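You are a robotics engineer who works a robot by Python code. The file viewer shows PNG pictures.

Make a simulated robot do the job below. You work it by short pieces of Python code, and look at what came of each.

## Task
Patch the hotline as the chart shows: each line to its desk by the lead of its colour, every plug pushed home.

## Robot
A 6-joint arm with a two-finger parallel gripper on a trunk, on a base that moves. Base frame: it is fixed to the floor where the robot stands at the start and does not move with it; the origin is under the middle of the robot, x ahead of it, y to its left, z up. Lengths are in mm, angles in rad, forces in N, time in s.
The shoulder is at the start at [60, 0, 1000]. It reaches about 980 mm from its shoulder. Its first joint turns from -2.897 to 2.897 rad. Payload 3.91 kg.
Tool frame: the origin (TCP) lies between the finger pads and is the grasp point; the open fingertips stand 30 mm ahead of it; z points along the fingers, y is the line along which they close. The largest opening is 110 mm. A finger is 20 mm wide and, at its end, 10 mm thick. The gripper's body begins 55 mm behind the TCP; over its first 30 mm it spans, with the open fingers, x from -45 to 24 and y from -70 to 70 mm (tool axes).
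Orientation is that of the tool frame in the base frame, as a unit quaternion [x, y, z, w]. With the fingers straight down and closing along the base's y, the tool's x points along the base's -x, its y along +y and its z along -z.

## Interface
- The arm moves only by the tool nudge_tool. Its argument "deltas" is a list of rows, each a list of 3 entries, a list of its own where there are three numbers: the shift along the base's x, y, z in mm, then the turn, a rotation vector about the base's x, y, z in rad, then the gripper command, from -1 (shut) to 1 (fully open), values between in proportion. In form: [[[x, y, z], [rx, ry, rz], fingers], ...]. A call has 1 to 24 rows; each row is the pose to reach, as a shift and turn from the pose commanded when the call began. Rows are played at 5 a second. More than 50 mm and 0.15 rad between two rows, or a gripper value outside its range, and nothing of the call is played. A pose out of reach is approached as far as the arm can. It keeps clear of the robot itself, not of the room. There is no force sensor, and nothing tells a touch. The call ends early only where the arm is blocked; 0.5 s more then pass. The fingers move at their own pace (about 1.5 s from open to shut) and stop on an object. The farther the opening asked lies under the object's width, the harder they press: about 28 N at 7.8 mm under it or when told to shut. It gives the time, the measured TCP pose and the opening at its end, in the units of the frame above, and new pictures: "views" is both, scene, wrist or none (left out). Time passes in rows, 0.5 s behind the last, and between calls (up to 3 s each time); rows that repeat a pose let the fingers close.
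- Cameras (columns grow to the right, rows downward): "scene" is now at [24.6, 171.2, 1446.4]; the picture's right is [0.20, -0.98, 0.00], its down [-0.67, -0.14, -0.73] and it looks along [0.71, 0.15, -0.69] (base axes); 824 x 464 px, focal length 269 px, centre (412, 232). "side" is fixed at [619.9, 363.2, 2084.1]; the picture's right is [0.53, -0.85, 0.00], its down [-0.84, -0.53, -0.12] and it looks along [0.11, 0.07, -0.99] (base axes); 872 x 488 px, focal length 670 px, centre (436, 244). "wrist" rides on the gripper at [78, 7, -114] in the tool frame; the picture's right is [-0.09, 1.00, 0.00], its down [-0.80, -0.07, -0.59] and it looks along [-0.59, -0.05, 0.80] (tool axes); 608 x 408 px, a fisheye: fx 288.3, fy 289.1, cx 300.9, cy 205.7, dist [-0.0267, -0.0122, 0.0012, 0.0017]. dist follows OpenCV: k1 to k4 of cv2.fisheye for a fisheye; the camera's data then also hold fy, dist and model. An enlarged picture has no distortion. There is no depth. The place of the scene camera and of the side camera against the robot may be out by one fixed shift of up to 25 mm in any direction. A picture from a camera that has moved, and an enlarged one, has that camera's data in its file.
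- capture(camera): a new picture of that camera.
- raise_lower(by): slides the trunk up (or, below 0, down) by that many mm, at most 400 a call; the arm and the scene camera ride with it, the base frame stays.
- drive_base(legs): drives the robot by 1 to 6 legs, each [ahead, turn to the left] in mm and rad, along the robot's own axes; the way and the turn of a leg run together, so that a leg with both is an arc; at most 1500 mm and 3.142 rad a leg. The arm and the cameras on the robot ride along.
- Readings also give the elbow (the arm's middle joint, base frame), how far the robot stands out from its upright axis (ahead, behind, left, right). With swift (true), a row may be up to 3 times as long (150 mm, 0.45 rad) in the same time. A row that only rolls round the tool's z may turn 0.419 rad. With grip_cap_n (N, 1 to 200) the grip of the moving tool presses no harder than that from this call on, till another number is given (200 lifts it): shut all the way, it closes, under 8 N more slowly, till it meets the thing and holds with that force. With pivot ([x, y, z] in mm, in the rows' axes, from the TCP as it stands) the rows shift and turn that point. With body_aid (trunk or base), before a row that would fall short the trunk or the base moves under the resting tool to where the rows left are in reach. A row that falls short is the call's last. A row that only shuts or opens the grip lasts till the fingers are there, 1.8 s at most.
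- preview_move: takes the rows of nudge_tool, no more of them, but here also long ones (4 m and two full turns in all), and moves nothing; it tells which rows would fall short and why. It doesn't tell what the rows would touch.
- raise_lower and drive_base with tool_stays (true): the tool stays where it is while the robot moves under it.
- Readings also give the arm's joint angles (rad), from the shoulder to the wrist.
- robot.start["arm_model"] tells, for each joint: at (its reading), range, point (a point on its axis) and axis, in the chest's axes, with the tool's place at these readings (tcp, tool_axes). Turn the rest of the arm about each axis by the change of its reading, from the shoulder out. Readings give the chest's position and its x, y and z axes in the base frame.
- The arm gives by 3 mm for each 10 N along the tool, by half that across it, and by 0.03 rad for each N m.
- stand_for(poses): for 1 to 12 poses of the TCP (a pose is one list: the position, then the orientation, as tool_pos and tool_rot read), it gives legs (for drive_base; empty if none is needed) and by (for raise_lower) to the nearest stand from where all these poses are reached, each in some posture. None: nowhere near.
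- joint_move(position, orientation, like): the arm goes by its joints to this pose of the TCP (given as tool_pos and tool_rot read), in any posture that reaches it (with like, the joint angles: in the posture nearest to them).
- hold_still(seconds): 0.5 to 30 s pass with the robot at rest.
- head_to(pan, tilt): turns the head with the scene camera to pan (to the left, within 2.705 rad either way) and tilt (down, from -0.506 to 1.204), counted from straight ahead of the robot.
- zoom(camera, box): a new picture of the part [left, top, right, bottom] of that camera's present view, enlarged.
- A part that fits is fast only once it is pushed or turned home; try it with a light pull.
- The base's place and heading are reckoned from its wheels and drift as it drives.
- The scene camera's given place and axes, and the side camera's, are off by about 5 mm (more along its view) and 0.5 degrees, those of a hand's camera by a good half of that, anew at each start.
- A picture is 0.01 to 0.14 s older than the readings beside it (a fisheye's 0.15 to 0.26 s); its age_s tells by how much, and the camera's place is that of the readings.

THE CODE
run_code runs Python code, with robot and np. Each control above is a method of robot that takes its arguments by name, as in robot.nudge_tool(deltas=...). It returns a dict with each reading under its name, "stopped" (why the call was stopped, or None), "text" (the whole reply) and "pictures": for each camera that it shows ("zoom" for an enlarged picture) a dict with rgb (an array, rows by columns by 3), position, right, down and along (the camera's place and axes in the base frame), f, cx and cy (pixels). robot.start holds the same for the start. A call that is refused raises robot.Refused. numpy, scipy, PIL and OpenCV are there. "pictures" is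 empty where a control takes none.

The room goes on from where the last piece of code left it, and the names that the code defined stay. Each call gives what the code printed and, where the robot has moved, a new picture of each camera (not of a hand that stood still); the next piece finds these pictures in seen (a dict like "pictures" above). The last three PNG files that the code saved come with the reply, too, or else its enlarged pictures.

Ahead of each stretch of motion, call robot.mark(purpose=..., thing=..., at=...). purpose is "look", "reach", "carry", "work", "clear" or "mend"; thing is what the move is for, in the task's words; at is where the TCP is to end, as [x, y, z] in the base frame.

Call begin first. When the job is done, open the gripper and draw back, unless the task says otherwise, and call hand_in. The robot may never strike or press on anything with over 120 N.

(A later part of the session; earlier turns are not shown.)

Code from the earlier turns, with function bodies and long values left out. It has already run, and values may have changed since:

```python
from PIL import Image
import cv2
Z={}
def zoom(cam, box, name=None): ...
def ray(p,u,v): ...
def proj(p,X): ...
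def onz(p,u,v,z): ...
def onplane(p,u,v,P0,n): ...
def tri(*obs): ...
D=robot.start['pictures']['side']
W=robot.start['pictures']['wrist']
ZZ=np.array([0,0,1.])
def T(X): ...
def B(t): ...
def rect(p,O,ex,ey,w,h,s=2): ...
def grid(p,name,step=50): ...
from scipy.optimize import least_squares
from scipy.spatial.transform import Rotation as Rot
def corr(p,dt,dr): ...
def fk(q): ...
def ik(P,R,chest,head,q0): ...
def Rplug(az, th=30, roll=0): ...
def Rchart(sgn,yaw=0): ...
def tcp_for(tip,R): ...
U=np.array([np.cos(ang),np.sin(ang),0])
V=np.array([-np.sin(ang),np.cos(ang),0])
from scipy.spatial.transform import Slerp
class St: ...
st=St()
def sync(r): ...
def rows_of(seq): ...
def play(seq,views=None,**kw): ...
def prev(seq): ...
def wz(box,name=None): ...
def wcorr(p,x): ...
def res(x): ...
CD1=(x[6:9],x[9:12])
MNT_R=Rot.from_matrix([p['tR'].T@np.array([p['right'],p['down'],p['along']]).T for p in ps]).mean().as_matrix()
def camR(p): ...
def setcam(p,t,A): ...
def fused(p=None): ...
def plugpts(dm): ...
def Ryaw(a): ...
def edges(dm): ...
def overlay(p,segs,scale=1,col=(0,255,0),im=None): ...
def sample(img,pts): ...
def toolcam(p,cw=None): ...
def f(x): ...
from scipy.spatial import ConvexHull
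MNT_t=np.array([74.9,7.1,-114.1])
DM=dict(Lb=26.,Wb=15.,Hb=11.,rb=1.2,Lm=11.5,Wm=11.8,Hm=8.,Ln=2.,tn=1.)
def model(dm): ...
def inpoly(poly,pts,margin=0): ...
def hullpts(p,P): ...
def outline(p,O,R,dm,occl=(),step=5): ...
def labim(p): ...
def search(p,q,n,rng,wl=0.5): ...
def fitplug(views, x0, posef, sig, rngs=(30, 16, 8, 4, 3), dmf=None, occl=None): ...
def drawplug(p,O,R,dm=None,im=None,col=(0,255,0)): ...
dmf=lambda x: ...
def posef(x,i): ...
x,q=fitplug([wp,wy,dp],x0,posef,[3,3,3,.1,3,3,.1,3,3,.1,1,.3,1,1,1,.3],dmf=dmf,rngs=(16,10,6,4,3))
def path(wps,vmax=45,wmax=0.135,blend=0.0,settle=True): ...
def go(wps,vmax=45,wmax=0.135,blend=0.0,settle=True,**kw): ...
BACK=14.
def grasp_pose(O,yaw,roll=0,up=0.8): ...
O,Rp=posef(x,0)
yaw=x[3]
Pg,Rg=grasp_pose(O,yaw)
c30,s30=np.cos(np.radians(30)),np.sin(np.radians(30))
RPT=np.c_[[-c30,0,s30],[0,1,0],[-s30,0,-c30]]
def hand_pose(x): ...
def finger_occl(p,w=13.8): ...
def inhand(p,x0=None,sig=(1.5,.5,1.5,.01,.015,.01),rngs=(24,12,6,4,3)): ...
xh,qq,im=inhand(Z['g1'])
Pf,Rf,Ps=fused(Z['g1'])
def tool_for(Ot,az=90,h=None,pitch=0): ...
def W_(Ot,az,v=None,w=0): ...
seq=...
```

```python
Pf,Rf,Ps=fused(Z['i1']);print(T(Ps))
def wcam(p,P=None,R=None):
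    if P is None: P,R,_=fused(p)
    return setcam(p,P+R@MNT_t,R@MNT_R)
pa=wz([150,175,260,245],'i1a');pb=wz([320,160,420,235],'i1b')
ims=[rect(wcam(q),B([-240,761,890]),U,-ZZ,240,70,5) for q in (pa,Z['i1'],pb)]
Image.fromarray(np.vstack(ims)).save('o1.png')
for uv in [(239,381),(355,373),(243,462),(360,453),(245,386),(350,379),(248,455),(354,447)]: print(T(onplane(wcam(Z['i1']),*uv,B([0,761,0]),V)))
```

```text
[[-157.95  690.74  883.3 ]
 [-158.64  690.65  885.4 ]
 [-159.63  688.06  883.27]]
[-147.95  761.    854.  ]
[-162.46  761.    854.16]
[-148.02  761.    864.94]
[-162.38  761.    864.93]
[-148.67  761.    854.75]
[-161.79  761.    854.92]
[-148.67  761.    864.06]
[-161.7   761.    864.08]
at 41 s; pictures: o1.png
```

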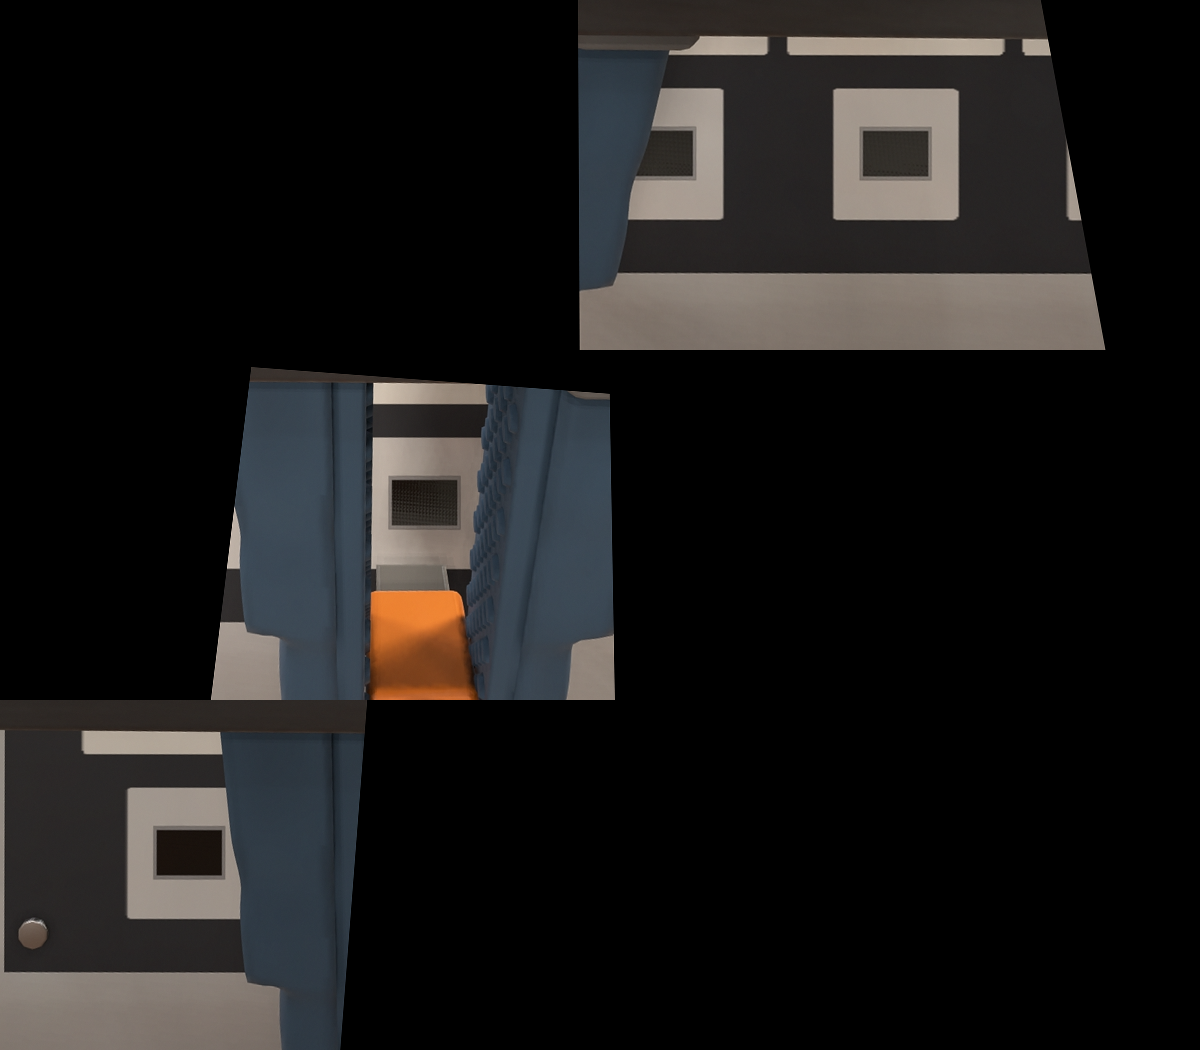

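```python
PAN=dict(u1=-202.2,v=761.,zL=859.4,dz=90.,pitch=47.1)
def sock(row,k): return np.array([PAN['u1']+PAN['pitch']*(k-1),PAN['v'],PAN['zL']+(PAN['dz'] if row=='U' else 0)])
def panel_samples(skip=()):
    P=[];N=[]
    for row in 'LU':
        for k in range(1,10):
            c=sock(row,k)
            for (w,h,pol) in((12.5,13.1,1),(6.55,4.63,-1)):
                if pol<0 and (row,k) in skip: continue
                for sg in(1,-1):
                    for t in np.arange(-w+2,w-1.9,1.5 if pol>0 else 1): P.append(c+[t,0,sg*h]);N.append([0,0,sg*pol])
                    for t in np.arange(-h+2,h-1.9,1.5 if pol>0 else .8): P.append(c+[sg*w,0,t]);N.append([sg*pol,0,0])
    return B(np.array(P)),B(np.array(N,float))   # N points from bright to dark
def hand_mask(q,w=13.8,plug=True):
    polys=[]
    for sg in(1,-1):
        for (z0,z1,t) in((0,31,11.5),(-60,8,20)):
            P=np.array([[a,sg*y,z] for a in(-11.5,11.5) for y in(w/2-.5,w/2+t) for z in(z0,z1)]);uv=proj(q,P);polys.append(uv[ConvexHull(uv).vertices])
    P=np.array([[a,y,z] for a in(-45,22) for y in(-78,78) for z in(-54,-70)]);uv=proj(q,P);polys.append(uv[ConvexHull(uv).vertices])
    if plug:
        O,R=hand_pose(st.h)
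        for m in model(DM):
            uv=proj(q,O+m@R.T);polys.append(uv[ConvexHull(uv).vertices])
    M=np.zeros(q['rgb'].shape[:2],np.uint8)
    for pl in polys: cv2.fillPoly(M,[np.clip(pl,-9000,9000).round().astype(np.int32)],1)
    return cv2.dilate(M,np.ones((5,5),np.uint8))
FILLED=set()
def fitpanel(pics,w=13.8,plug=True,rngs=(4.5,2.5,1.2,.6,.5),draw=False):
    P0,R0,_=fused(pics[0]);PP,NN=panel_samples(FILLED)
    C0=P0+R0@[-10,0,36]
    def pose(x):
        R=Rot.from_rotvec(B(x[3:6])).as_matrix();return C0+R@(P0-C0)+B(x[:3]),R@R0
    masks=[hand_mask(toolcam(p),w,plug) for p in pics];x=np.zeros(6);sig=np.array([4,4,4,.012,.012,.012])
    for rng in rngs:
        data=[]
        for p,M in zip(pics,masks):
            c=wcam(p,*pose(x));front=(PP-c['position'])@c['along']>60
            uv=proj(c,PP);H,Wd=M.shape
            ok=front&(uv[:,0]>4)&(uv[:,1]>4)&(uv[:,0]<Wd-4)&(uv[:,1]<H-4)
            ok[ok]=M[uv[ok,1].astype(int),uv[ok,0].astype(int)]==0
            if ok.sum()<3: data.append(None);continue
            Pk,Nk=PP[ok],NN[ok];s=np.linspace(-rng,rng,41)
            sc=np.linalg.norm(proj(c,Pk+Nk*.1)-uv[ok],axis=1)*10;dl=np.maximum(1.1/sc,.12)
            f_=lambda off:sample(labim(p),proj(c,(Pk[:,None]+Nk[:,None]*(s[None,:]+off[:,None])[...,None]).reshape(-1,3)).reshape(len(Pk),-1,2))
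            a,b=f_(-dl),f_(dl);g=(a-b)[...,0]-1.0*np.maximum(np.linalg.norm(a[...,1:],axis=-1)+np.linalg.norm(b[...,1:],axis=-1)-22,0)
            i=(g*(1-.3*(s/rng)**2)).argmax(1);gm=g[np.arange(len(i)),i];good=(gm>8)&(i>0)&(i<40)
            tg=Pk+Nk*s[i][:,None]
            rays=(tg-c['position'])@camR(c)
            data.append((rays[good],Pk[good],Nk[good],np.clip(sc[good]/3,.25,1.5),proj(c,tg)[good]))
        def f(x,raw=False):
            P,R=pose(x);o=P+R@MNT_t;A=R@MNT_R;r=[]
            for d in data:
                if d is None or len(d[0])==0: continue
                dd=d[0]@A.T;X=o+dd*((PAN['v']-o@V)/(dd@V))[:,None];e=((X-d[1])*d[2]).sum(1);c_=max(rng/4,.12)
                r.append(e if raw else np.sign(e)*c_*np.sqrt(np.log1p((e/c_)**2))*d[3]/.25)
            return np.concatenate(r) if raw else np.r_[np.concatenate(r),x/sig]
        x=least_squares(f,x,x_scale=sig).x
    e=f(x,True)
    ims=[]
    if draw:
        for p,d in zip(pics,data):
            im=p['rgb'].copy()
            if d is not None and len(d[1])>1:
                for q in proj(wcam(p,*pose(x)),d[1]): cv2.circle(im,tuple(((q-.5)*16).round().astype(int).tolist()),12,(255,0,255),-1,cv2.LINE_AA,4)
            ims.append(im)
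    return pose(x),x,(len(e),round(float(np.mean(abs(e)<.25)),2),round(float(np.median(abs(e))),3)),ims
xh2,qq,im=inhand(Z['i1'],x0=st.h,sig=(1,.3,1,.01,.02,.01),rngs=(12,6,4,3));print(xh2,xh2[3:]*1000,qq,RPT.T@(xh2[:3]-[0,0,30]))
(Pt,Rt),x,q,ims=fitpanel([Z['i1'],pa,pb,Z['i1wide']],draw=True);print(x[:3],x[3:]*1000,q)
def report(Pt,Rt,h,row,k):
    O,R=hand_pose(h);Ow=Pt+Rt@O;Rw=Rt@R;nose=Ow+Rw[:,0]*13.5
    rv=T(Rot.from_matrix(Rw@Ryaw(np.pi/2).T).as_rotvec())
    print('front-sock',T(Ow)-sock(row,k),'nose-sock',T(nose)-sock(row,k),'rot(u,v,z) mrad',(rv*1000).round())
    return Ow,Rw
report(Pt,Rt,st.h,'L',2);report(Pt,Rt,xh2,'L',2)
Image.fromarray(np.hstack([drawplug(toolcam(Z['i1']),*hand_pose(xh2),im=ims[0]),ims[3]])).save('o1.png')
```

```text
[-13.51  -0.03  39.05  -0.01   0.02   0.  ] [-8.21 19.6   1.31] (127, 0.5905511811023622) [16.22 -0.03 -1.08]
[ 0.02 -0.03 -0.44] [ 9.39 -1.53  0.23] (485, 0.98, 0.063)
front-sock [ -3.66 -39.95  -2.11] nose-sock [ -3.65 -26.45  -1.98] rot(u,v,z) mrad [10. -1. -1.]
front-sock [ -3.77 -39.67  -2.5 ] nose-sock [ -3.78 -26.17  -2.48] rot(u,v,z) mrad [ 1. -2.  1.]
at 41 s; pictures: o1.png
```

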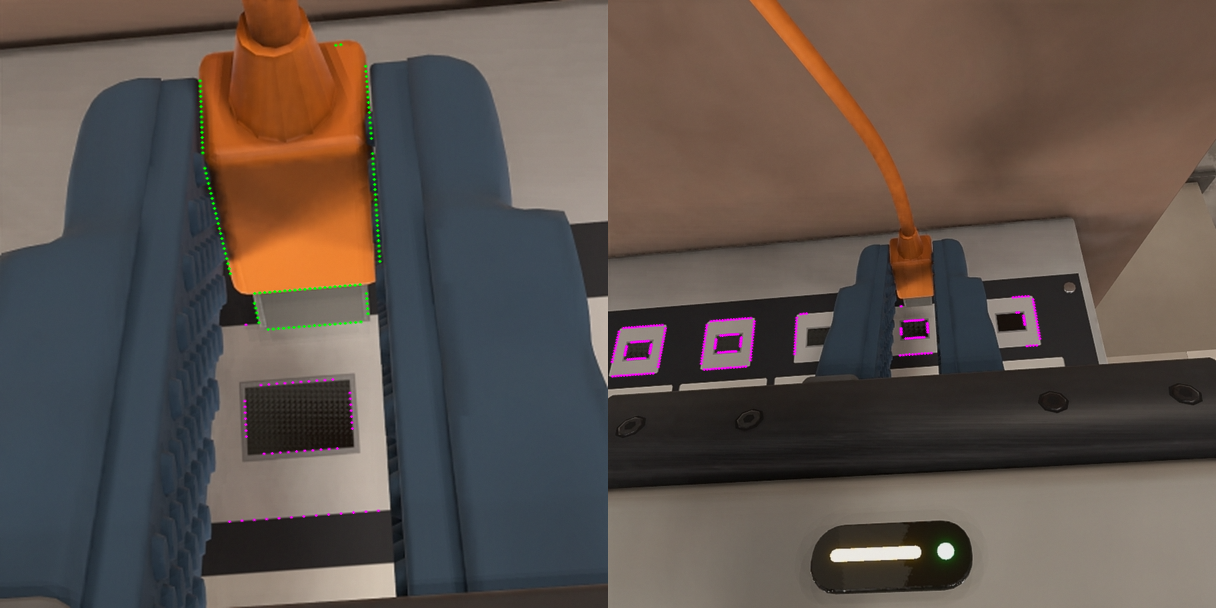

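```python
dl=Rt.T@B(np.array([8.,-1,0])/1000);Rd=Rot.from_rotvec(dl).as_matrix();cc=np.array([0,0,30.])
MNT_R=Rd@MNT_R;MNT_t=cc+Rd@(MNT_t-cc);print(MNT_t)
def inhand(p,x0=None,sig=(1.5,.3,1.5,.004,.008,.004),rngs=(24,12,6,4,3)):
    q=toolcam(p)
    if x0 is None: x0=np.r_[np.array([0,0,30.])+RPT@[BACK+.5,0,-1.],0,0,0]
    x,qq=fitplug([q],x0,lambda x,i:hand_pose(x),sig,rngs=rngs)
    return x,qq,drawplug(q,*hand_pose(x))
for n in('g1','i1'):
    h,qq,_=inhand(Z[n]);print(RPT.T@(h[:3]-cc),h[3:]*1000,qq)
st.h=h
(Pt,Rt),x,q,_=fitpanel([Z['i1'],pa,pb,Z['i1wide']]);print(x[:3],x[3:]*1000,q)
Ow,Rw=report(Pt,Rt,st.h,'L',2)
nose=T(Ow+Rw[:,0]*13.5);dlt=sock('L',2)+[0,-3,0]-nose
r=go([(st.P+B([dlt[0],dlt[1]*.6,dlt[2]]),st.R,0),(st.P+B(dlt),st.R,0)],vmax=10)
def lookpanel():
    return [wz([262,132,342,222],'ic'),wz([150,160,262,245]),wz([335,150,440,235]),wz([130,120,470,260])]
pics=lookpanel()
h,qq,im=inhand(pics[0],x0=st.h,rngs=(8,4,3));print(RPT.T@(h[:3]-cc),h[3:]*1000,qq)
(Pt,Rt),x,q,ims=fitpanel(pics,draw=True);print(x[:3],x[3:]*1000,q)
report(Pt,Rt,st.h,'L',2);report(Pt,Rt,h,'L',2)
Image.fromarray(drawplug(toolcam(pics[0]),*hand_pose(h),im=ims[0])).save('o1.png')
```

```text
[  76.05    7.18 -113.49]
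[17.64 -0.3  -1.43] [-3.15  1.24 -0.35] (155, 0.5870967741935483)
[16.2  -0.02 -0.95] [-0.52  4.95  1.94] (130, 0.5846153846153846)
[ 0.02 -0.03 -0.53] [ 4.67 -0.85  0.17] (488, 0.98, 0.064)
front-sock [ -3.79 -39.7   -2.52] nose-sock [ -3.81 -26.2   -2.4 ] rot(u,v,z) mrad [9. 6. 2.]
t 42.5 tcp [-154.95  714.11  886.3 ] err [-0.8   0.18  0.59] mrad [0. 2. 0.] w 13.8 q [-0.745, 0.269, 0.0, 1.859, -0.564, 0.674, 1.114] trunk 850.8  
[18.5  -0.25 -2.14] [-1.27  4.31  4.55] (143, 0.7342657342657343)
[ 0.95 -0.38  0.12] [ 3.29 -0.89 -0.25] (509, 0.99, 0.055)
front-sock [  0.82 -16.83  -0.16] nose-sock [ 0.79 -3.33 -0.07] rot(u,v,z) mrad [6. 7. 2.]
front-sock [  1.04 -14.52  -1.33] nose-sock [ 0.98 -1.02 -1.23] rot(u,v,z) mrad [7. 6. 5.]
at 43 s; pictures: scene, wrist, side, o1.png
```

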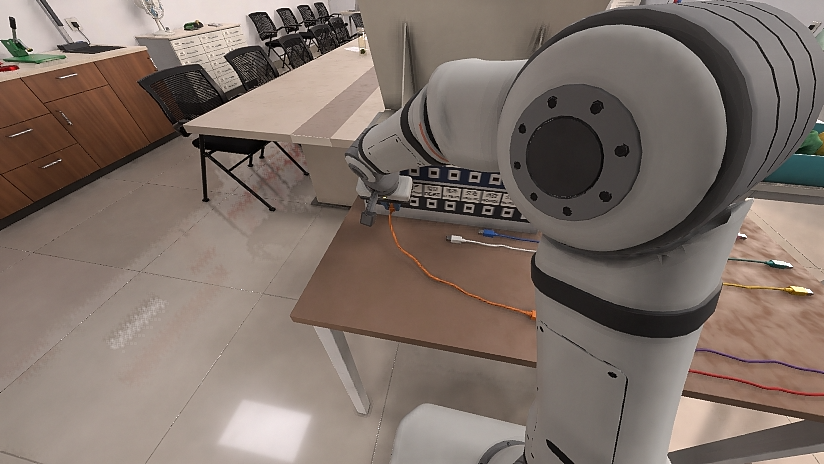

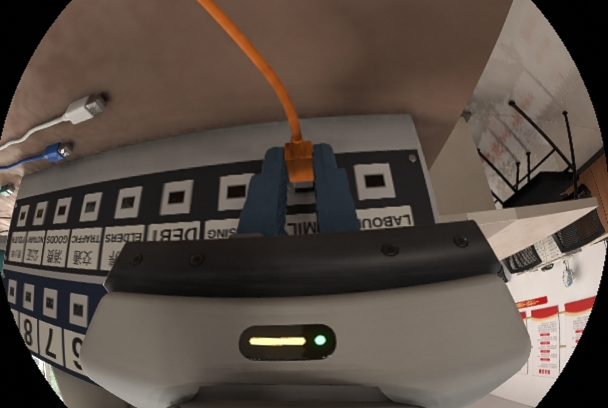

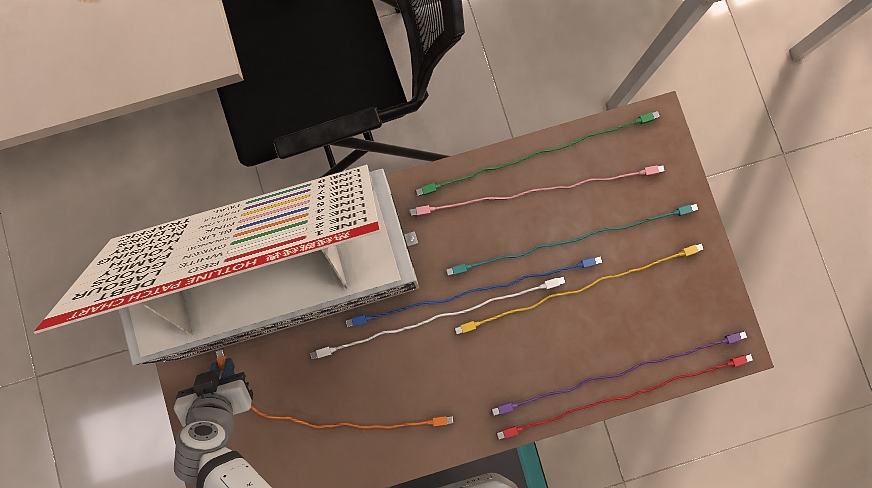

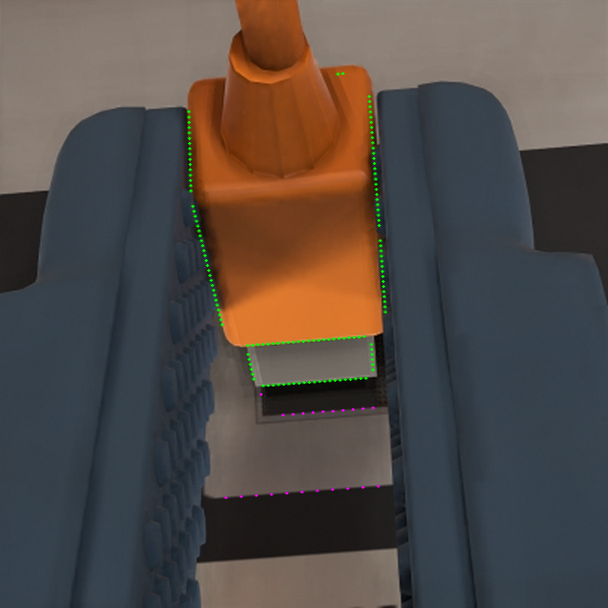

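```python
def status(row,k,save='o1.png',draw=True):
    global pics
    pics=lookpanel()
    (Pt,Rt),x,q,ims=fitpanel(pics,draw=True)
    dv=T(Pt-st.P);print('fit',q,'true-cmd',dv)
    Ow,Rw=report(Pt,Rt,st.h,row,k)
    if save: Image.fromarray(drawplug(toolcam(pics[0]),*hand_pose(st.h),im=ims[0])).save(save)
    return T(Ow)-sock(row,k),T(Ow+Rw[:,0]*13.5)-sock(row,k),dv
print('true-cmd before',T(Pt-st.P))
robot.mark(purpose='work',thing='push the orange plug home in FAMILY',at=(st.P+V*17).round().tolist())
r=go([(st.P+B([-.6,2,0]),st.R,0),(st.P+B([-.6,11,0]),st.R,0)],vmax=3.5)
a=status('L',2)
```

```text
true-cmd before [ 0.07 -1.27  0.11]
t 44.1 tcp [-155.12  723.68  885.6 ] err [-0.37 -1.26 -0.11] mrad [-4. -2. -4.] w 13.8 q [-0.731, 0.288, 0.0, 1.831, -0.55, 0.679, 1.091] trunk 850.8  
fit (495, 0.99, 0.05) true-cmd [-0.4  -1.88 -0.2 ]
front-sock [-0.16 -6.59 -0.64] nose-sock [-0.17  6.91 -0.63] rot(u,v,z) mrad [1. 6. 1.]
at 44 s; pictures: scene, wrist, side, o1.png
```

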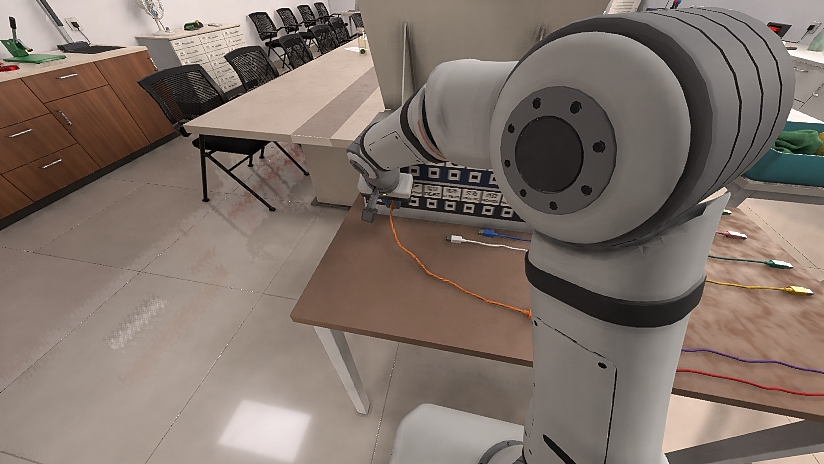

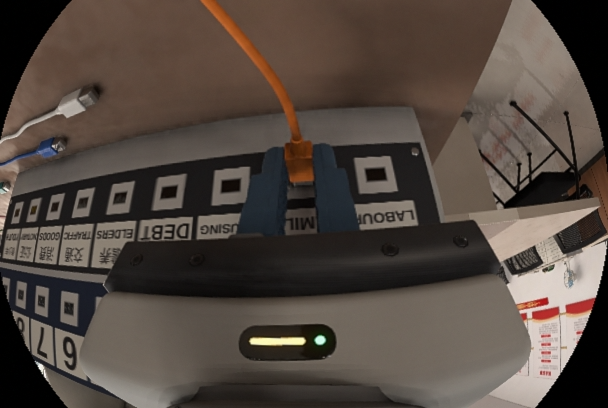

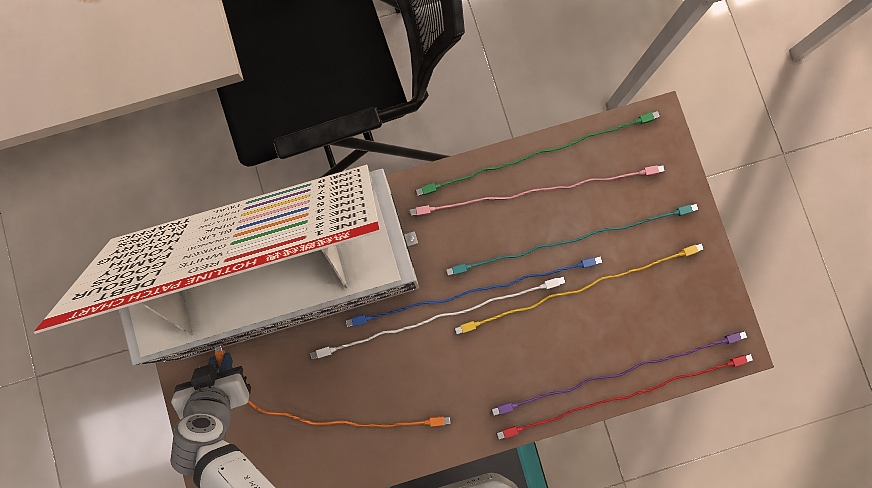

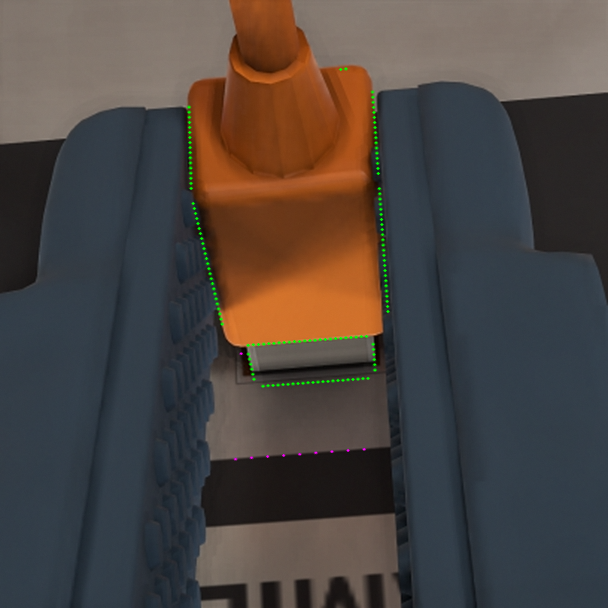

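```python
r=go([(st.P+B([0,8.5,.3]),st.R,0)],vmax=3)
a=status('L',2)
```

```text
t 45.3 tcp [-154.81  731.38  885.6 ] err [-0.07 -2.06 -0.41] mrad [-11.  -2.   0.] w 13.8 q [-0.721, 0.3, 0.0, 1.812, -0.532, 0.682, 1.065] trunk 850.8  
fit (508, 0.99, 0.05) true-cmd [-0.36 -4.71 -0.34]
front-sock [-0.13 -1.02 -0.61] nose-sock [-0.15 12.48 -0.66] rot(u,v,z) mrad [-3.  6.  1.]
at 45 s; pictures: scene, wrist, side, o1.png
```

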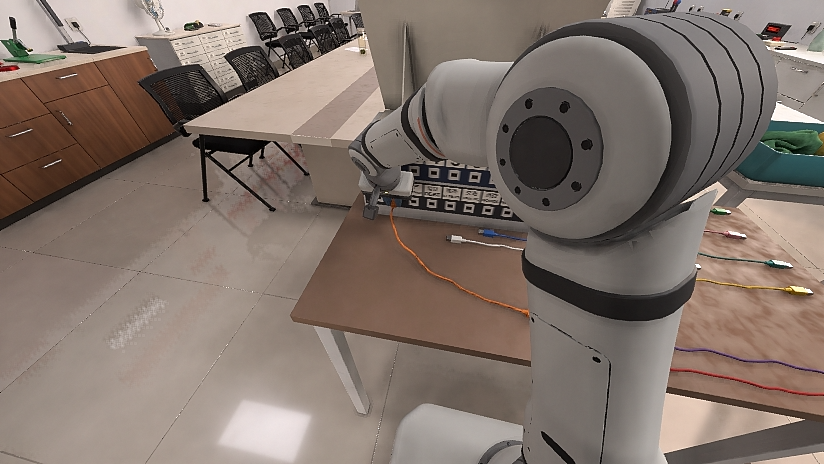

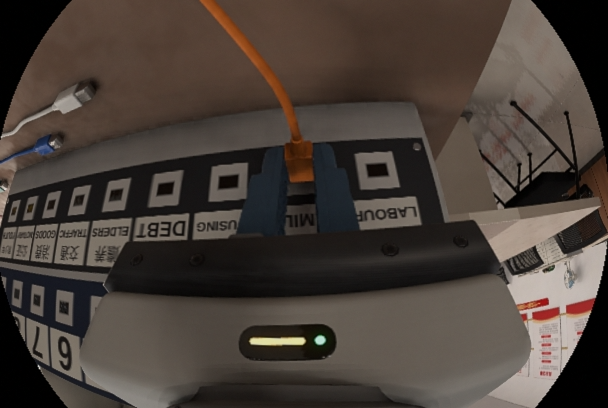

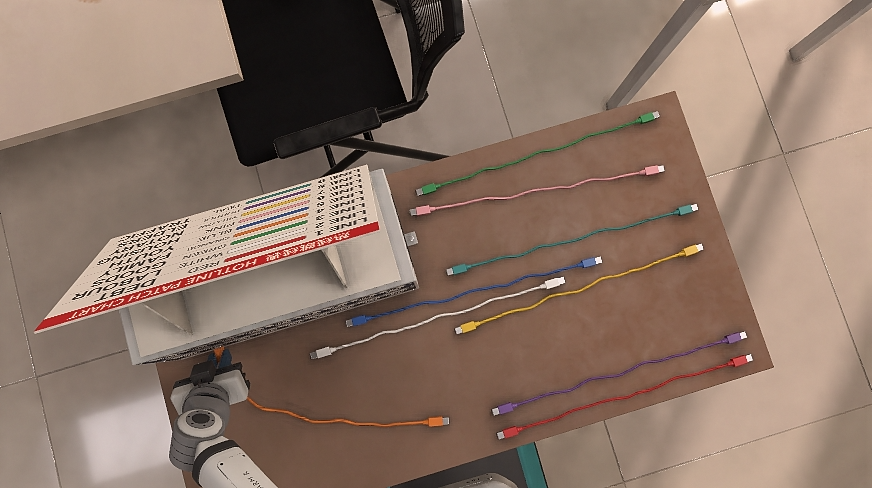

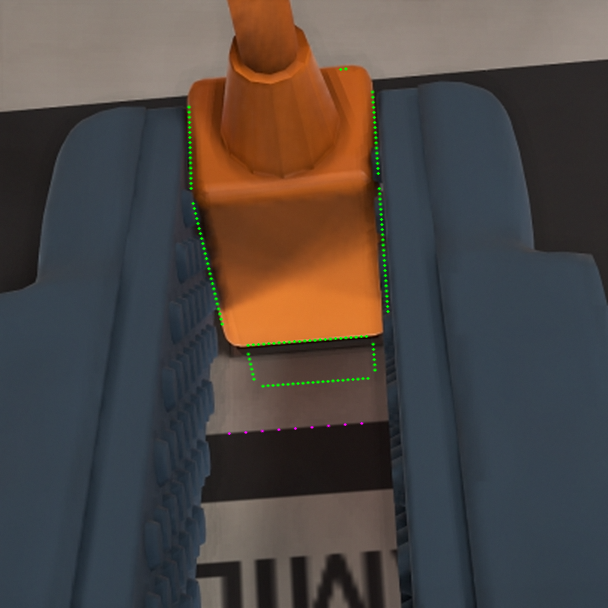

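```python
def sidez(Pt_,half=40,name=None):
    c=proj(corr(D,*CD1),B(Pt_));hw=half*872/488
    return corr(zoom('side',[float(c[0]-hw),float(c[1]-half),float(c[0]+hw),float(c[1]+half)],name),*CD1)
d1=sidez(sock('L',2),30)
r=go([(st.P+B([0,2.5,0]),st.R,0)],vmax=3)
a=status('L',2,save=None)
d2=sidez(sock('L',2),30)
Image.fromarray(np.hstack([rect(q,B([-185,785,865]),U,-V,60,60,9) for q in (d1,d2)])).save('o1.png')
```

```text
t 46.1 tcp [-155.08  733.02  886.4 ] err [-0.34 -2.91  0.39] mrad [-13.  -0.  -2.] w 13.8 q [-0.719, 0.304, 0.0, 1.806, -0.529, 0.682, 1.059] trunk 850.8  
fit (515, 1.0, 0.05) true-cmd [-0.18 -4.71 -0.34]
front-sock [-0.01  1.48 -0.59] nose-sock [-0.04 14.98 -0.62] rot(u,v,z) mrad [-3.  7.  2.]
at 46 s; pictures: scene, wrist, side, o1.png
```

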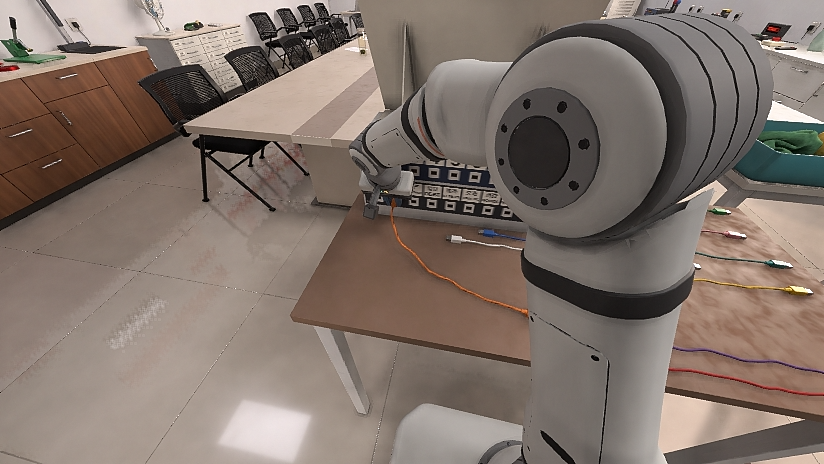

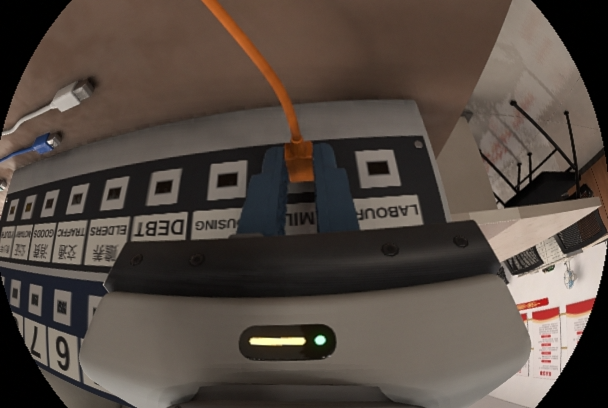

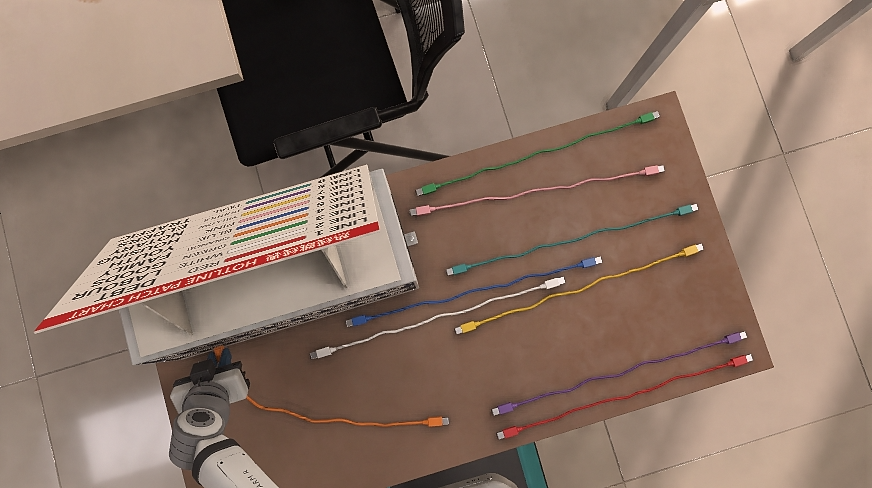

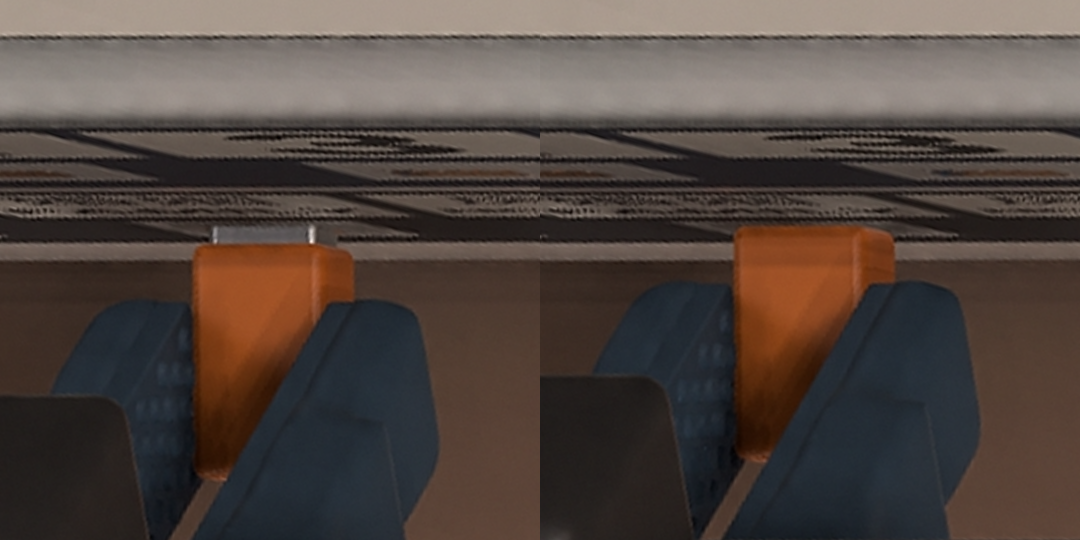

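```python
r=go([(st.P+B([0,2.0,0]),st.R,0)],vmax=3)
a=status('L',2,save=None)
d3=sidez(sock('L',2),30)
Image.fromarray(np.hstack([rect(q,B([-185,785,865]),U,-V,60,60,9) for q in (d2,d3)])).save('o1.png')
```

```text
t 46.8 tcp [-155.14  733.24  886.6 ] err [-0.4  -4.7   0.59] mrad [-16.   1.  -2.] w 13.8 q [-0.717, 0.307, 0.0, 1.799, -0.518, 0.689, 1.051] trunk 850.2  
fit (515, 0.99, 0.048) true-cmd [-0.27 -6.57 -0.25]
front-sock [-0.03  1.56 -0.59] nose-sock [-0.05 15.06 -0.66] rot(u,v,z) mrad [-5.  5.  1.]
at 47 s; pictures: scene, wrist, side, o1.png
```

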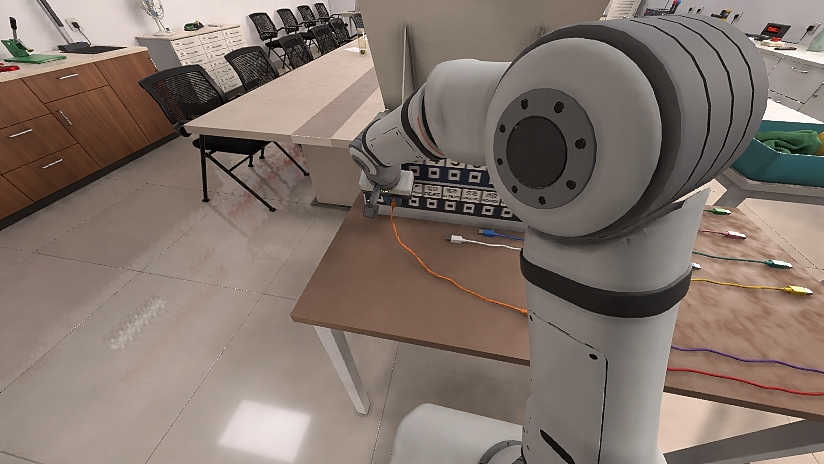

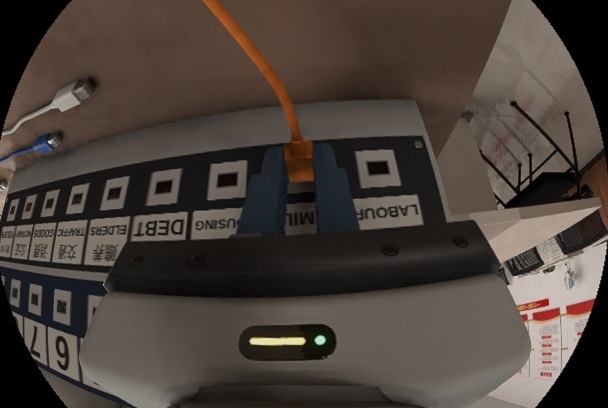

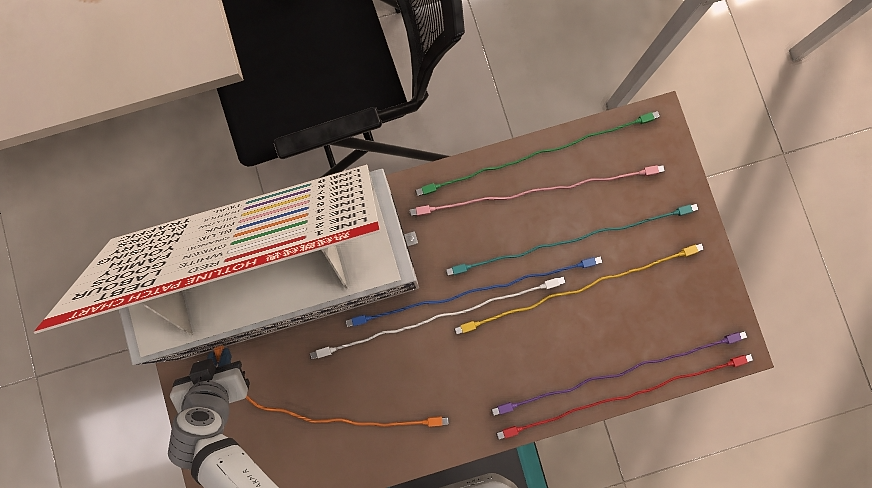

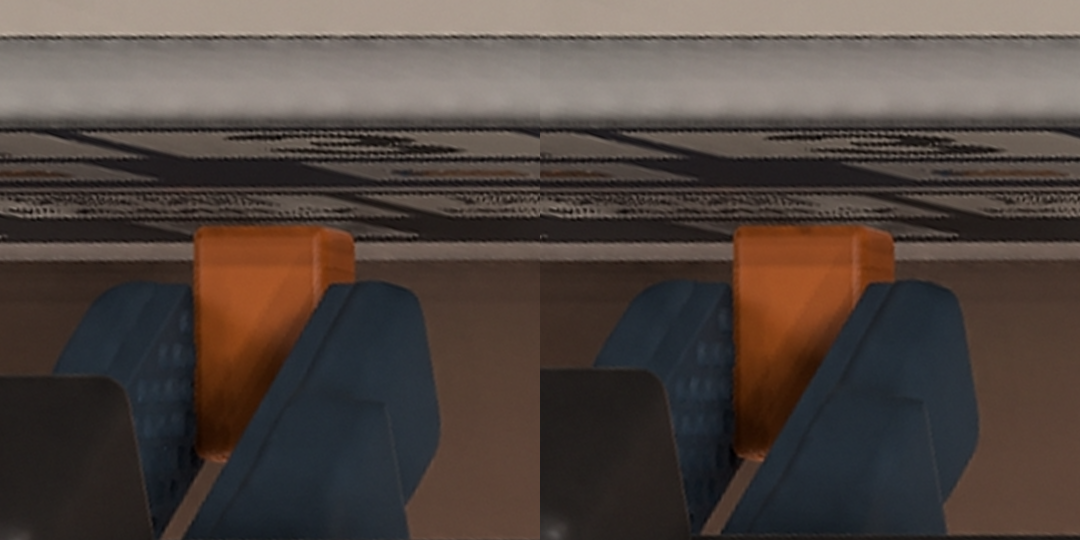

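```python
robot.mark(purpose='work',thing='light pull on the orange plug in FAMILY',at=(st.P-V*7.3).round().tolist())
r=go([(st.P+B([0,-7.3,0]),st.R,0)],vmax=5)
a=status('L',2,save=None)
d4=sidez(sock('L',2),30)
Image.fromarray(np.hstack([rect(q,B([-185,785,865]),U,-V,60,60,6) for q in (d3,d4)])).save('o1.png')
```

```text
t 48.0 tcp [-155.16  732.81  886.  ] err [-0.42  2.18 -0.01] mrad [-2. -1. -3.] w 13.8 q [-0.723, 0.3, 0.0, 1.815, -0.55, 0.677, 1.084] trunk 850.4  
fit (515, 1.0, 0.051) true-cmd [-0.35  0.4  -0.67]
front-sock [-0.06  1.55 -0.63] nose-sock [-0.05 15.04 -0.54] rot(u,v,z) mrad [ 6.  6. -1.]
at 48 s; pictures: scene, wrist, side, o1.png
```

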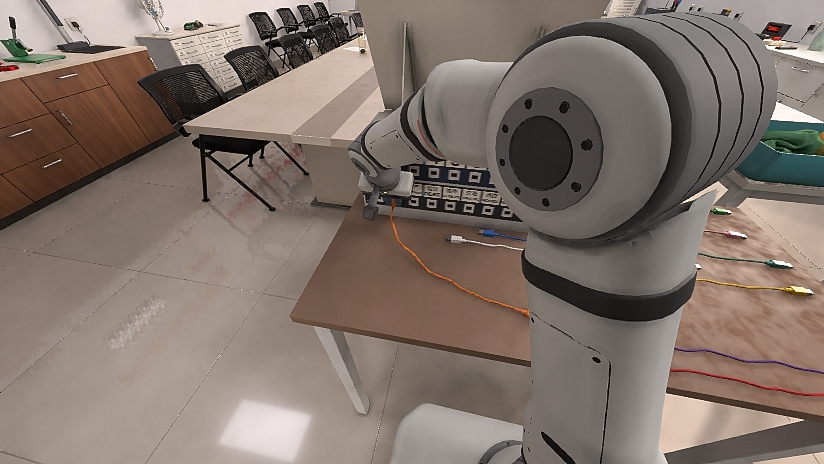

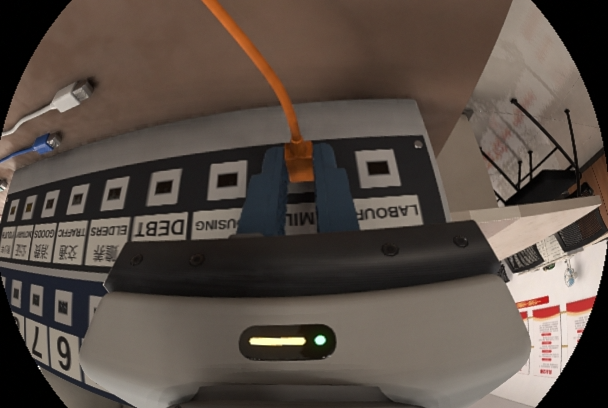

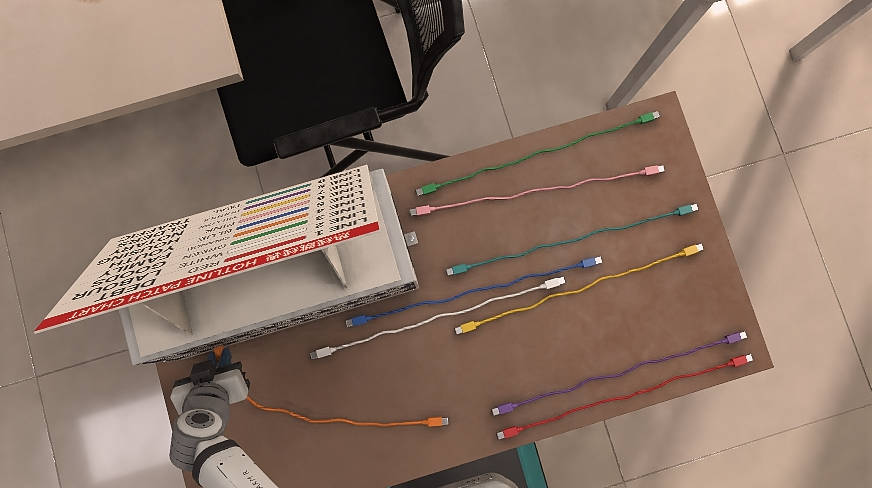

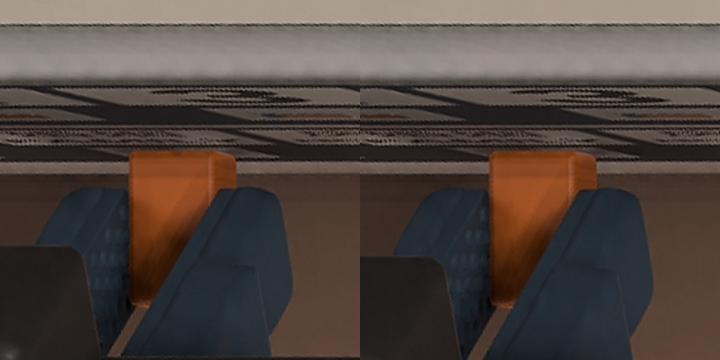

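```python
r=go([(st.P+B([0,-1.3,0]),st.R,0)],vmax=5,settle=False)
a=status('L',2,save=None)
def side_edge(d,u):
    # v of the dark panel's lower edge near u, as the overhead camera sees it
    vs=np.arange(755,766,.05);out=[]
    us=np.r_[np.arange(-40,-14,1.),np.arange(15,40,1.)]+u;us=us[(us>-232)&(us<205)]
    P=B(np.stack(np.broadcast_arrays(us[:,None],vs[None,:],835.4),-1))
    pr=np.median(sample(labim(d),proj(d,P.reshape(-1,3)).reshape(len(us),len(vs),2))[...,0],0)
    g=pr[:-8]-pr[8:];g[vs[4:-4]>762.2]=0;return vs[4:-4][g.argmax()]
def side_front(d,Ot):
    vs=np.arange(Ot[1]-5,Ot[1]+4,.05);us=Ot[0]+np.arange(-3.5,3.6,.5)
    P=B(np.stack(np.broadcast_arrays(us[:,None],vs[None,:],Ot[2]+4.6),-1))
    pr=np.median(sample(labim(d),proj(d,P.reshape(-1,3)).reshape(len(us),len(vs),2)),0)
    ref=pr[:30].mean(0)
    if np.hypot(*ref[1:])>14:
        c=pr[:,1:]@ref[1:]/np.hypot(*ref[1:]);lo_=np.median(c[-40:]);i=np.where(c<(np.hypot(*ref[1:])*.85+lo_)/2)[0]
        return vs[i[0]] if len(i) else np.nan
    g=pr[:-10,0]-pr[10:,0];return vs[5:-5][g.argmax()]
d5=sidez(sock('L',2),30)
for d in(d1,d2,d5): print(side_edge(d,sock('L',2)[0]),side_front(d,sock('L',2)))
for k in (1,4,7,9):
    d=sidez(sock('L',k),30);print(k,side_edge(d,sock('L',k)[0]))
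def locate(O0,az0,z=804.6,save=None,rngs=(24,14,8,4,3)):
    d=sidez([O0[0]-13*np.cos(np.radians(az0)),O0[1]-13*np.sin(np.radians(az0)),z],38)
    pf=lambda x,i:(B([x[0],x[1],z]),Ryaw(x[2]))
    x,q=fitplug([d],[O0[0],O0[1],np.radians(az0)],pf,[8,8,.3],rngs=rngs)
    print('side: O',x[:2],'az',round(np.degrees(x[2]),1),q)
    return np.r_[x[:2],z],x[2],drawplug(d,*pf(x,0))
Ow_,yw_,im=locate([-1,697.5],181)
Image.fromarray(im[100:390,250:620]).save('o1.png')
```

```text
t 48.5 tcp [-155.1  732.6  885.9] err [-0.36  3.26 -0.11] mrad [ 2.  2. -2.] w 13.8 q [-0.724, 0.298, 0.0, 1.819, -0.557, 0.674, 1.089] trunk 850.3  
fit (514, 0.99, 0.05) true-cmd [-0.32  1.56 -0.78]
front-sock [-0.06  1.49 -0.64] nose-sock [-0.06 14.99 -0.51] rot(u,v,z) mrad [10.  6. -0.]
759.9499999999955 758.0499999999981
759.9999999999955 760.0999999999963
759.9999999999955 760.0499999999963
1 759.8999999999955
4 760.0499999999954
7 760.3999999999951
9 760.499999999995
side: O [ -0.62 697.3 ] az 180.1 (48, 1.0)
at 49 s; pictures: scene, wrist, side, o1.png
```

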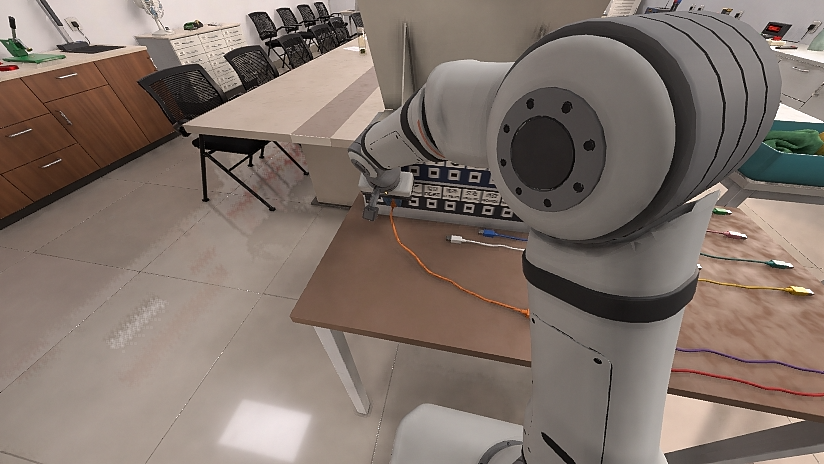

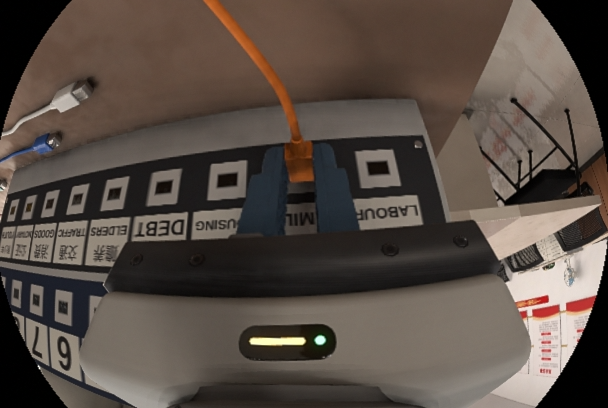

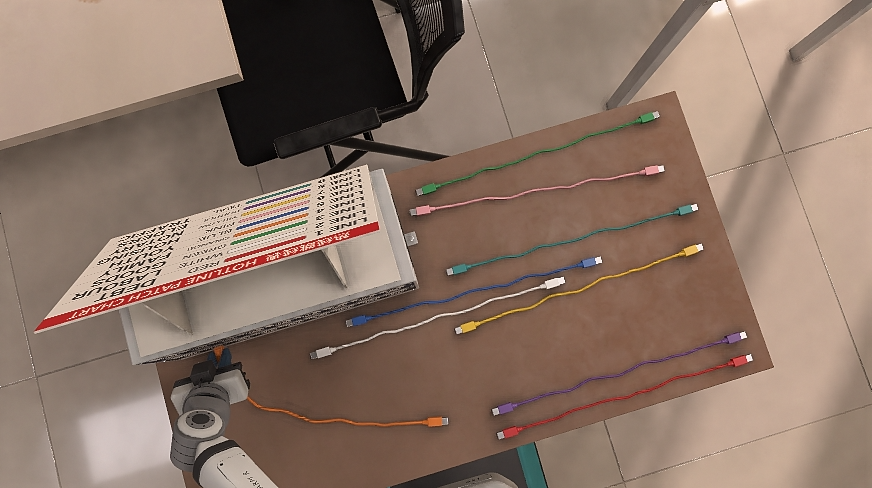

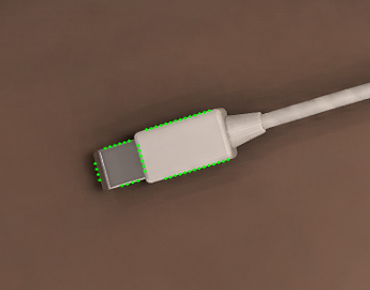

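```python
HANDPTS=np.array([[a,y,z] for a in(-45,24) for y in(-71,0,71) for z in(-55,-85,-112)]+[[a,y,z] for a in(70,108) for y in(-14,28) for z in(-108,-145)]+[[a,y,z] for a in(-10,10) for y in(-17,17) for z in(30,)]+[[50*np.cos(t),50*np.sin(t),z] for t in np.arange(0,6.28,.8) for z in(-150,-205,-250)],float)
def boxdist(X,lo_,hi_): 
    d=np.maximum(np.maximum(np.array(lo_)-X,X-np.array(hi_)),0);return np.linalg.norm(d,axis=-1)
OBST={'box':([-246,761,790],[215,950,1010]),'chartfoot':([-230,770,1008],[195,970,1020]),'chart':([-230,790,1008],[195,970,1280])}
def check(seq,joints=True):
    m={k:1e9 for k in OBST};zt=1e9
    for P,R,w in seq:
        X=T(P+HANDPTS@R.T)
        for k,(a,b) in OBST.items(): m[k]=min(m[k],boxdist(X,a,b).min())
        zt=min(zt,X[:,2].min()-798.6)
    s='rows %d clear '%len(seq)+str({k:round(v) for k,v in m.items()})+' table %.1f'%zt
    ok=min(m.values())>3 and zt>0
    if joints:
        q=np.array(st.r['joint angles']);ch=np.array(st.r['chest position']);Q=[];em=0
        for P,R,w in seq:
            q,e=ik(P,R,ch,st.r['robot x, y, heading'][2],q);Q.append(q);em=max(em,e)
        Q=np.array(Q);s+=' ikerr %.1f J4max %.2f J5min %.2f J6 %.2f..%.2f elbow %.2f..%.2f step %.2f'%(em,abs(Q[:,4]).max(),Q[:,5].min(),Q[:,6].min(),Q[:,6].max(),Q[:,3].min(),Q[:,3].max(),abs(np.diff(Q,axis=0)).max())
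        ok&=em<2
    print(s);return ok
def run(wps,**kw):
    seq=path(wps,**kw)
    if not check(seq): raise RuntimeError('check failed')
    return play(seq)
def grasp_pose(O,yaw,roll=0,up=0.3,back=14.5):
    R=Rplug(np.degrees(yaw),30,roll);d=Ryaw(yaw)[:,0]
    return B(O)-d*back+ZZ*up-R[:,2]*30,R
def release(thing,w=25):
    robot.mark(purpose='clear',thing=thing,at=(st.P-st.R[:,2]*40).round().tolist())
    play([(st.P+V*1.5,st.R,w)] if False else [(st.P,st.R,w)])
    return (st.P-st.R[:,2]*35-V*12,st.R,w,25)
FILLED.add(('L',2))
Ow_[1]+=1
Pg,Rg=grasp_pose(Ow_,np.radians(174),roll=-10,up=3.2)
check([(Pg,Rg,26)]*2,joints=False)
wp0=release('orange plug in FAMILY')
hov=Pg-Rg[:,2]*45
robot.mark(purpose='reach',thing='white lead, first plug',at=Pg.round().tolist())
r=run([wp0,(B([-60,665,935]),Rplug(125),26),(hov,Rg,26)],blend=1)
def hoverfit(O0,yaw0,z=804.6,zs=1.0):
    c=wcam(robot.capture(camera='wrist')['pictures']['wrist']) if False else None
    q=setcam(W,st.P+st.R@MNT_t,st.R@MNT_R);uv=proj(q,B(O0)-Ryaw(yaw0)[:,0]*10)
    p=wz([float(uv[0]-34),float(uv[1]-34),float(uv[0]+34),float(uv[1]+34)]);c=wcam(p)
    pf=lambda x,i:(B(x[:3]),Ryaw(x[3]))
    x,qq=fitplug([c],[O0[0],O0[1],z,yaw0],pf,[3,3,zs,.05],rngs=(36,20,10,5,3))
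    print('wrist: O',x[:3],'az',round(np.degrees(x[3]),1),qq,'minus side',x[:3]-O0)
    return x[:3],x[3],drawplug(c,*pf(x,0))
O2,y2,im=hoverfit(Ow_,yw_)
Image.fromarray(im).save('o1.png')
```

```text
rows 2 clear {'box': 12, 'chartfoot': 55, 'chart': 69} table 1.3
t 49.4 tcp [-156.25  728.05  887.4 ] err [-1.5  -1.28  1.39] mrad [ 4.  1. -2.] w 24.8 q [-0.73, 0.293, 0.0, 1.824, -0.56, 0.674, 1.096] trunk 850.4  
rows 16 clear {'box': 18, 'chartfoot': 42, 'chart': 61} table 39.7 ikerr 0.0 J4max 0.73 J5min 0.55 J6 -1.96..1.09 elbow 1.83..2.17 step 0.33
t 53.1 tcp [ 48.85 681.71 870.7 ] err [-1.07  0.06 -1.07] mrad [-1.  4.  1.] w 24.8 q [-0.058, 0.089, 0.0, 2.149, 0.73, 0.798, -1.967] trunk 850.3  
wrist: O [ -0.78 699.12 804.42] az 180.0 (166, 0.8734939759036144) minus side [-0.16  0.82 -0.18]
at 53 s; pictures: scene, wrist, side, o1.png
```

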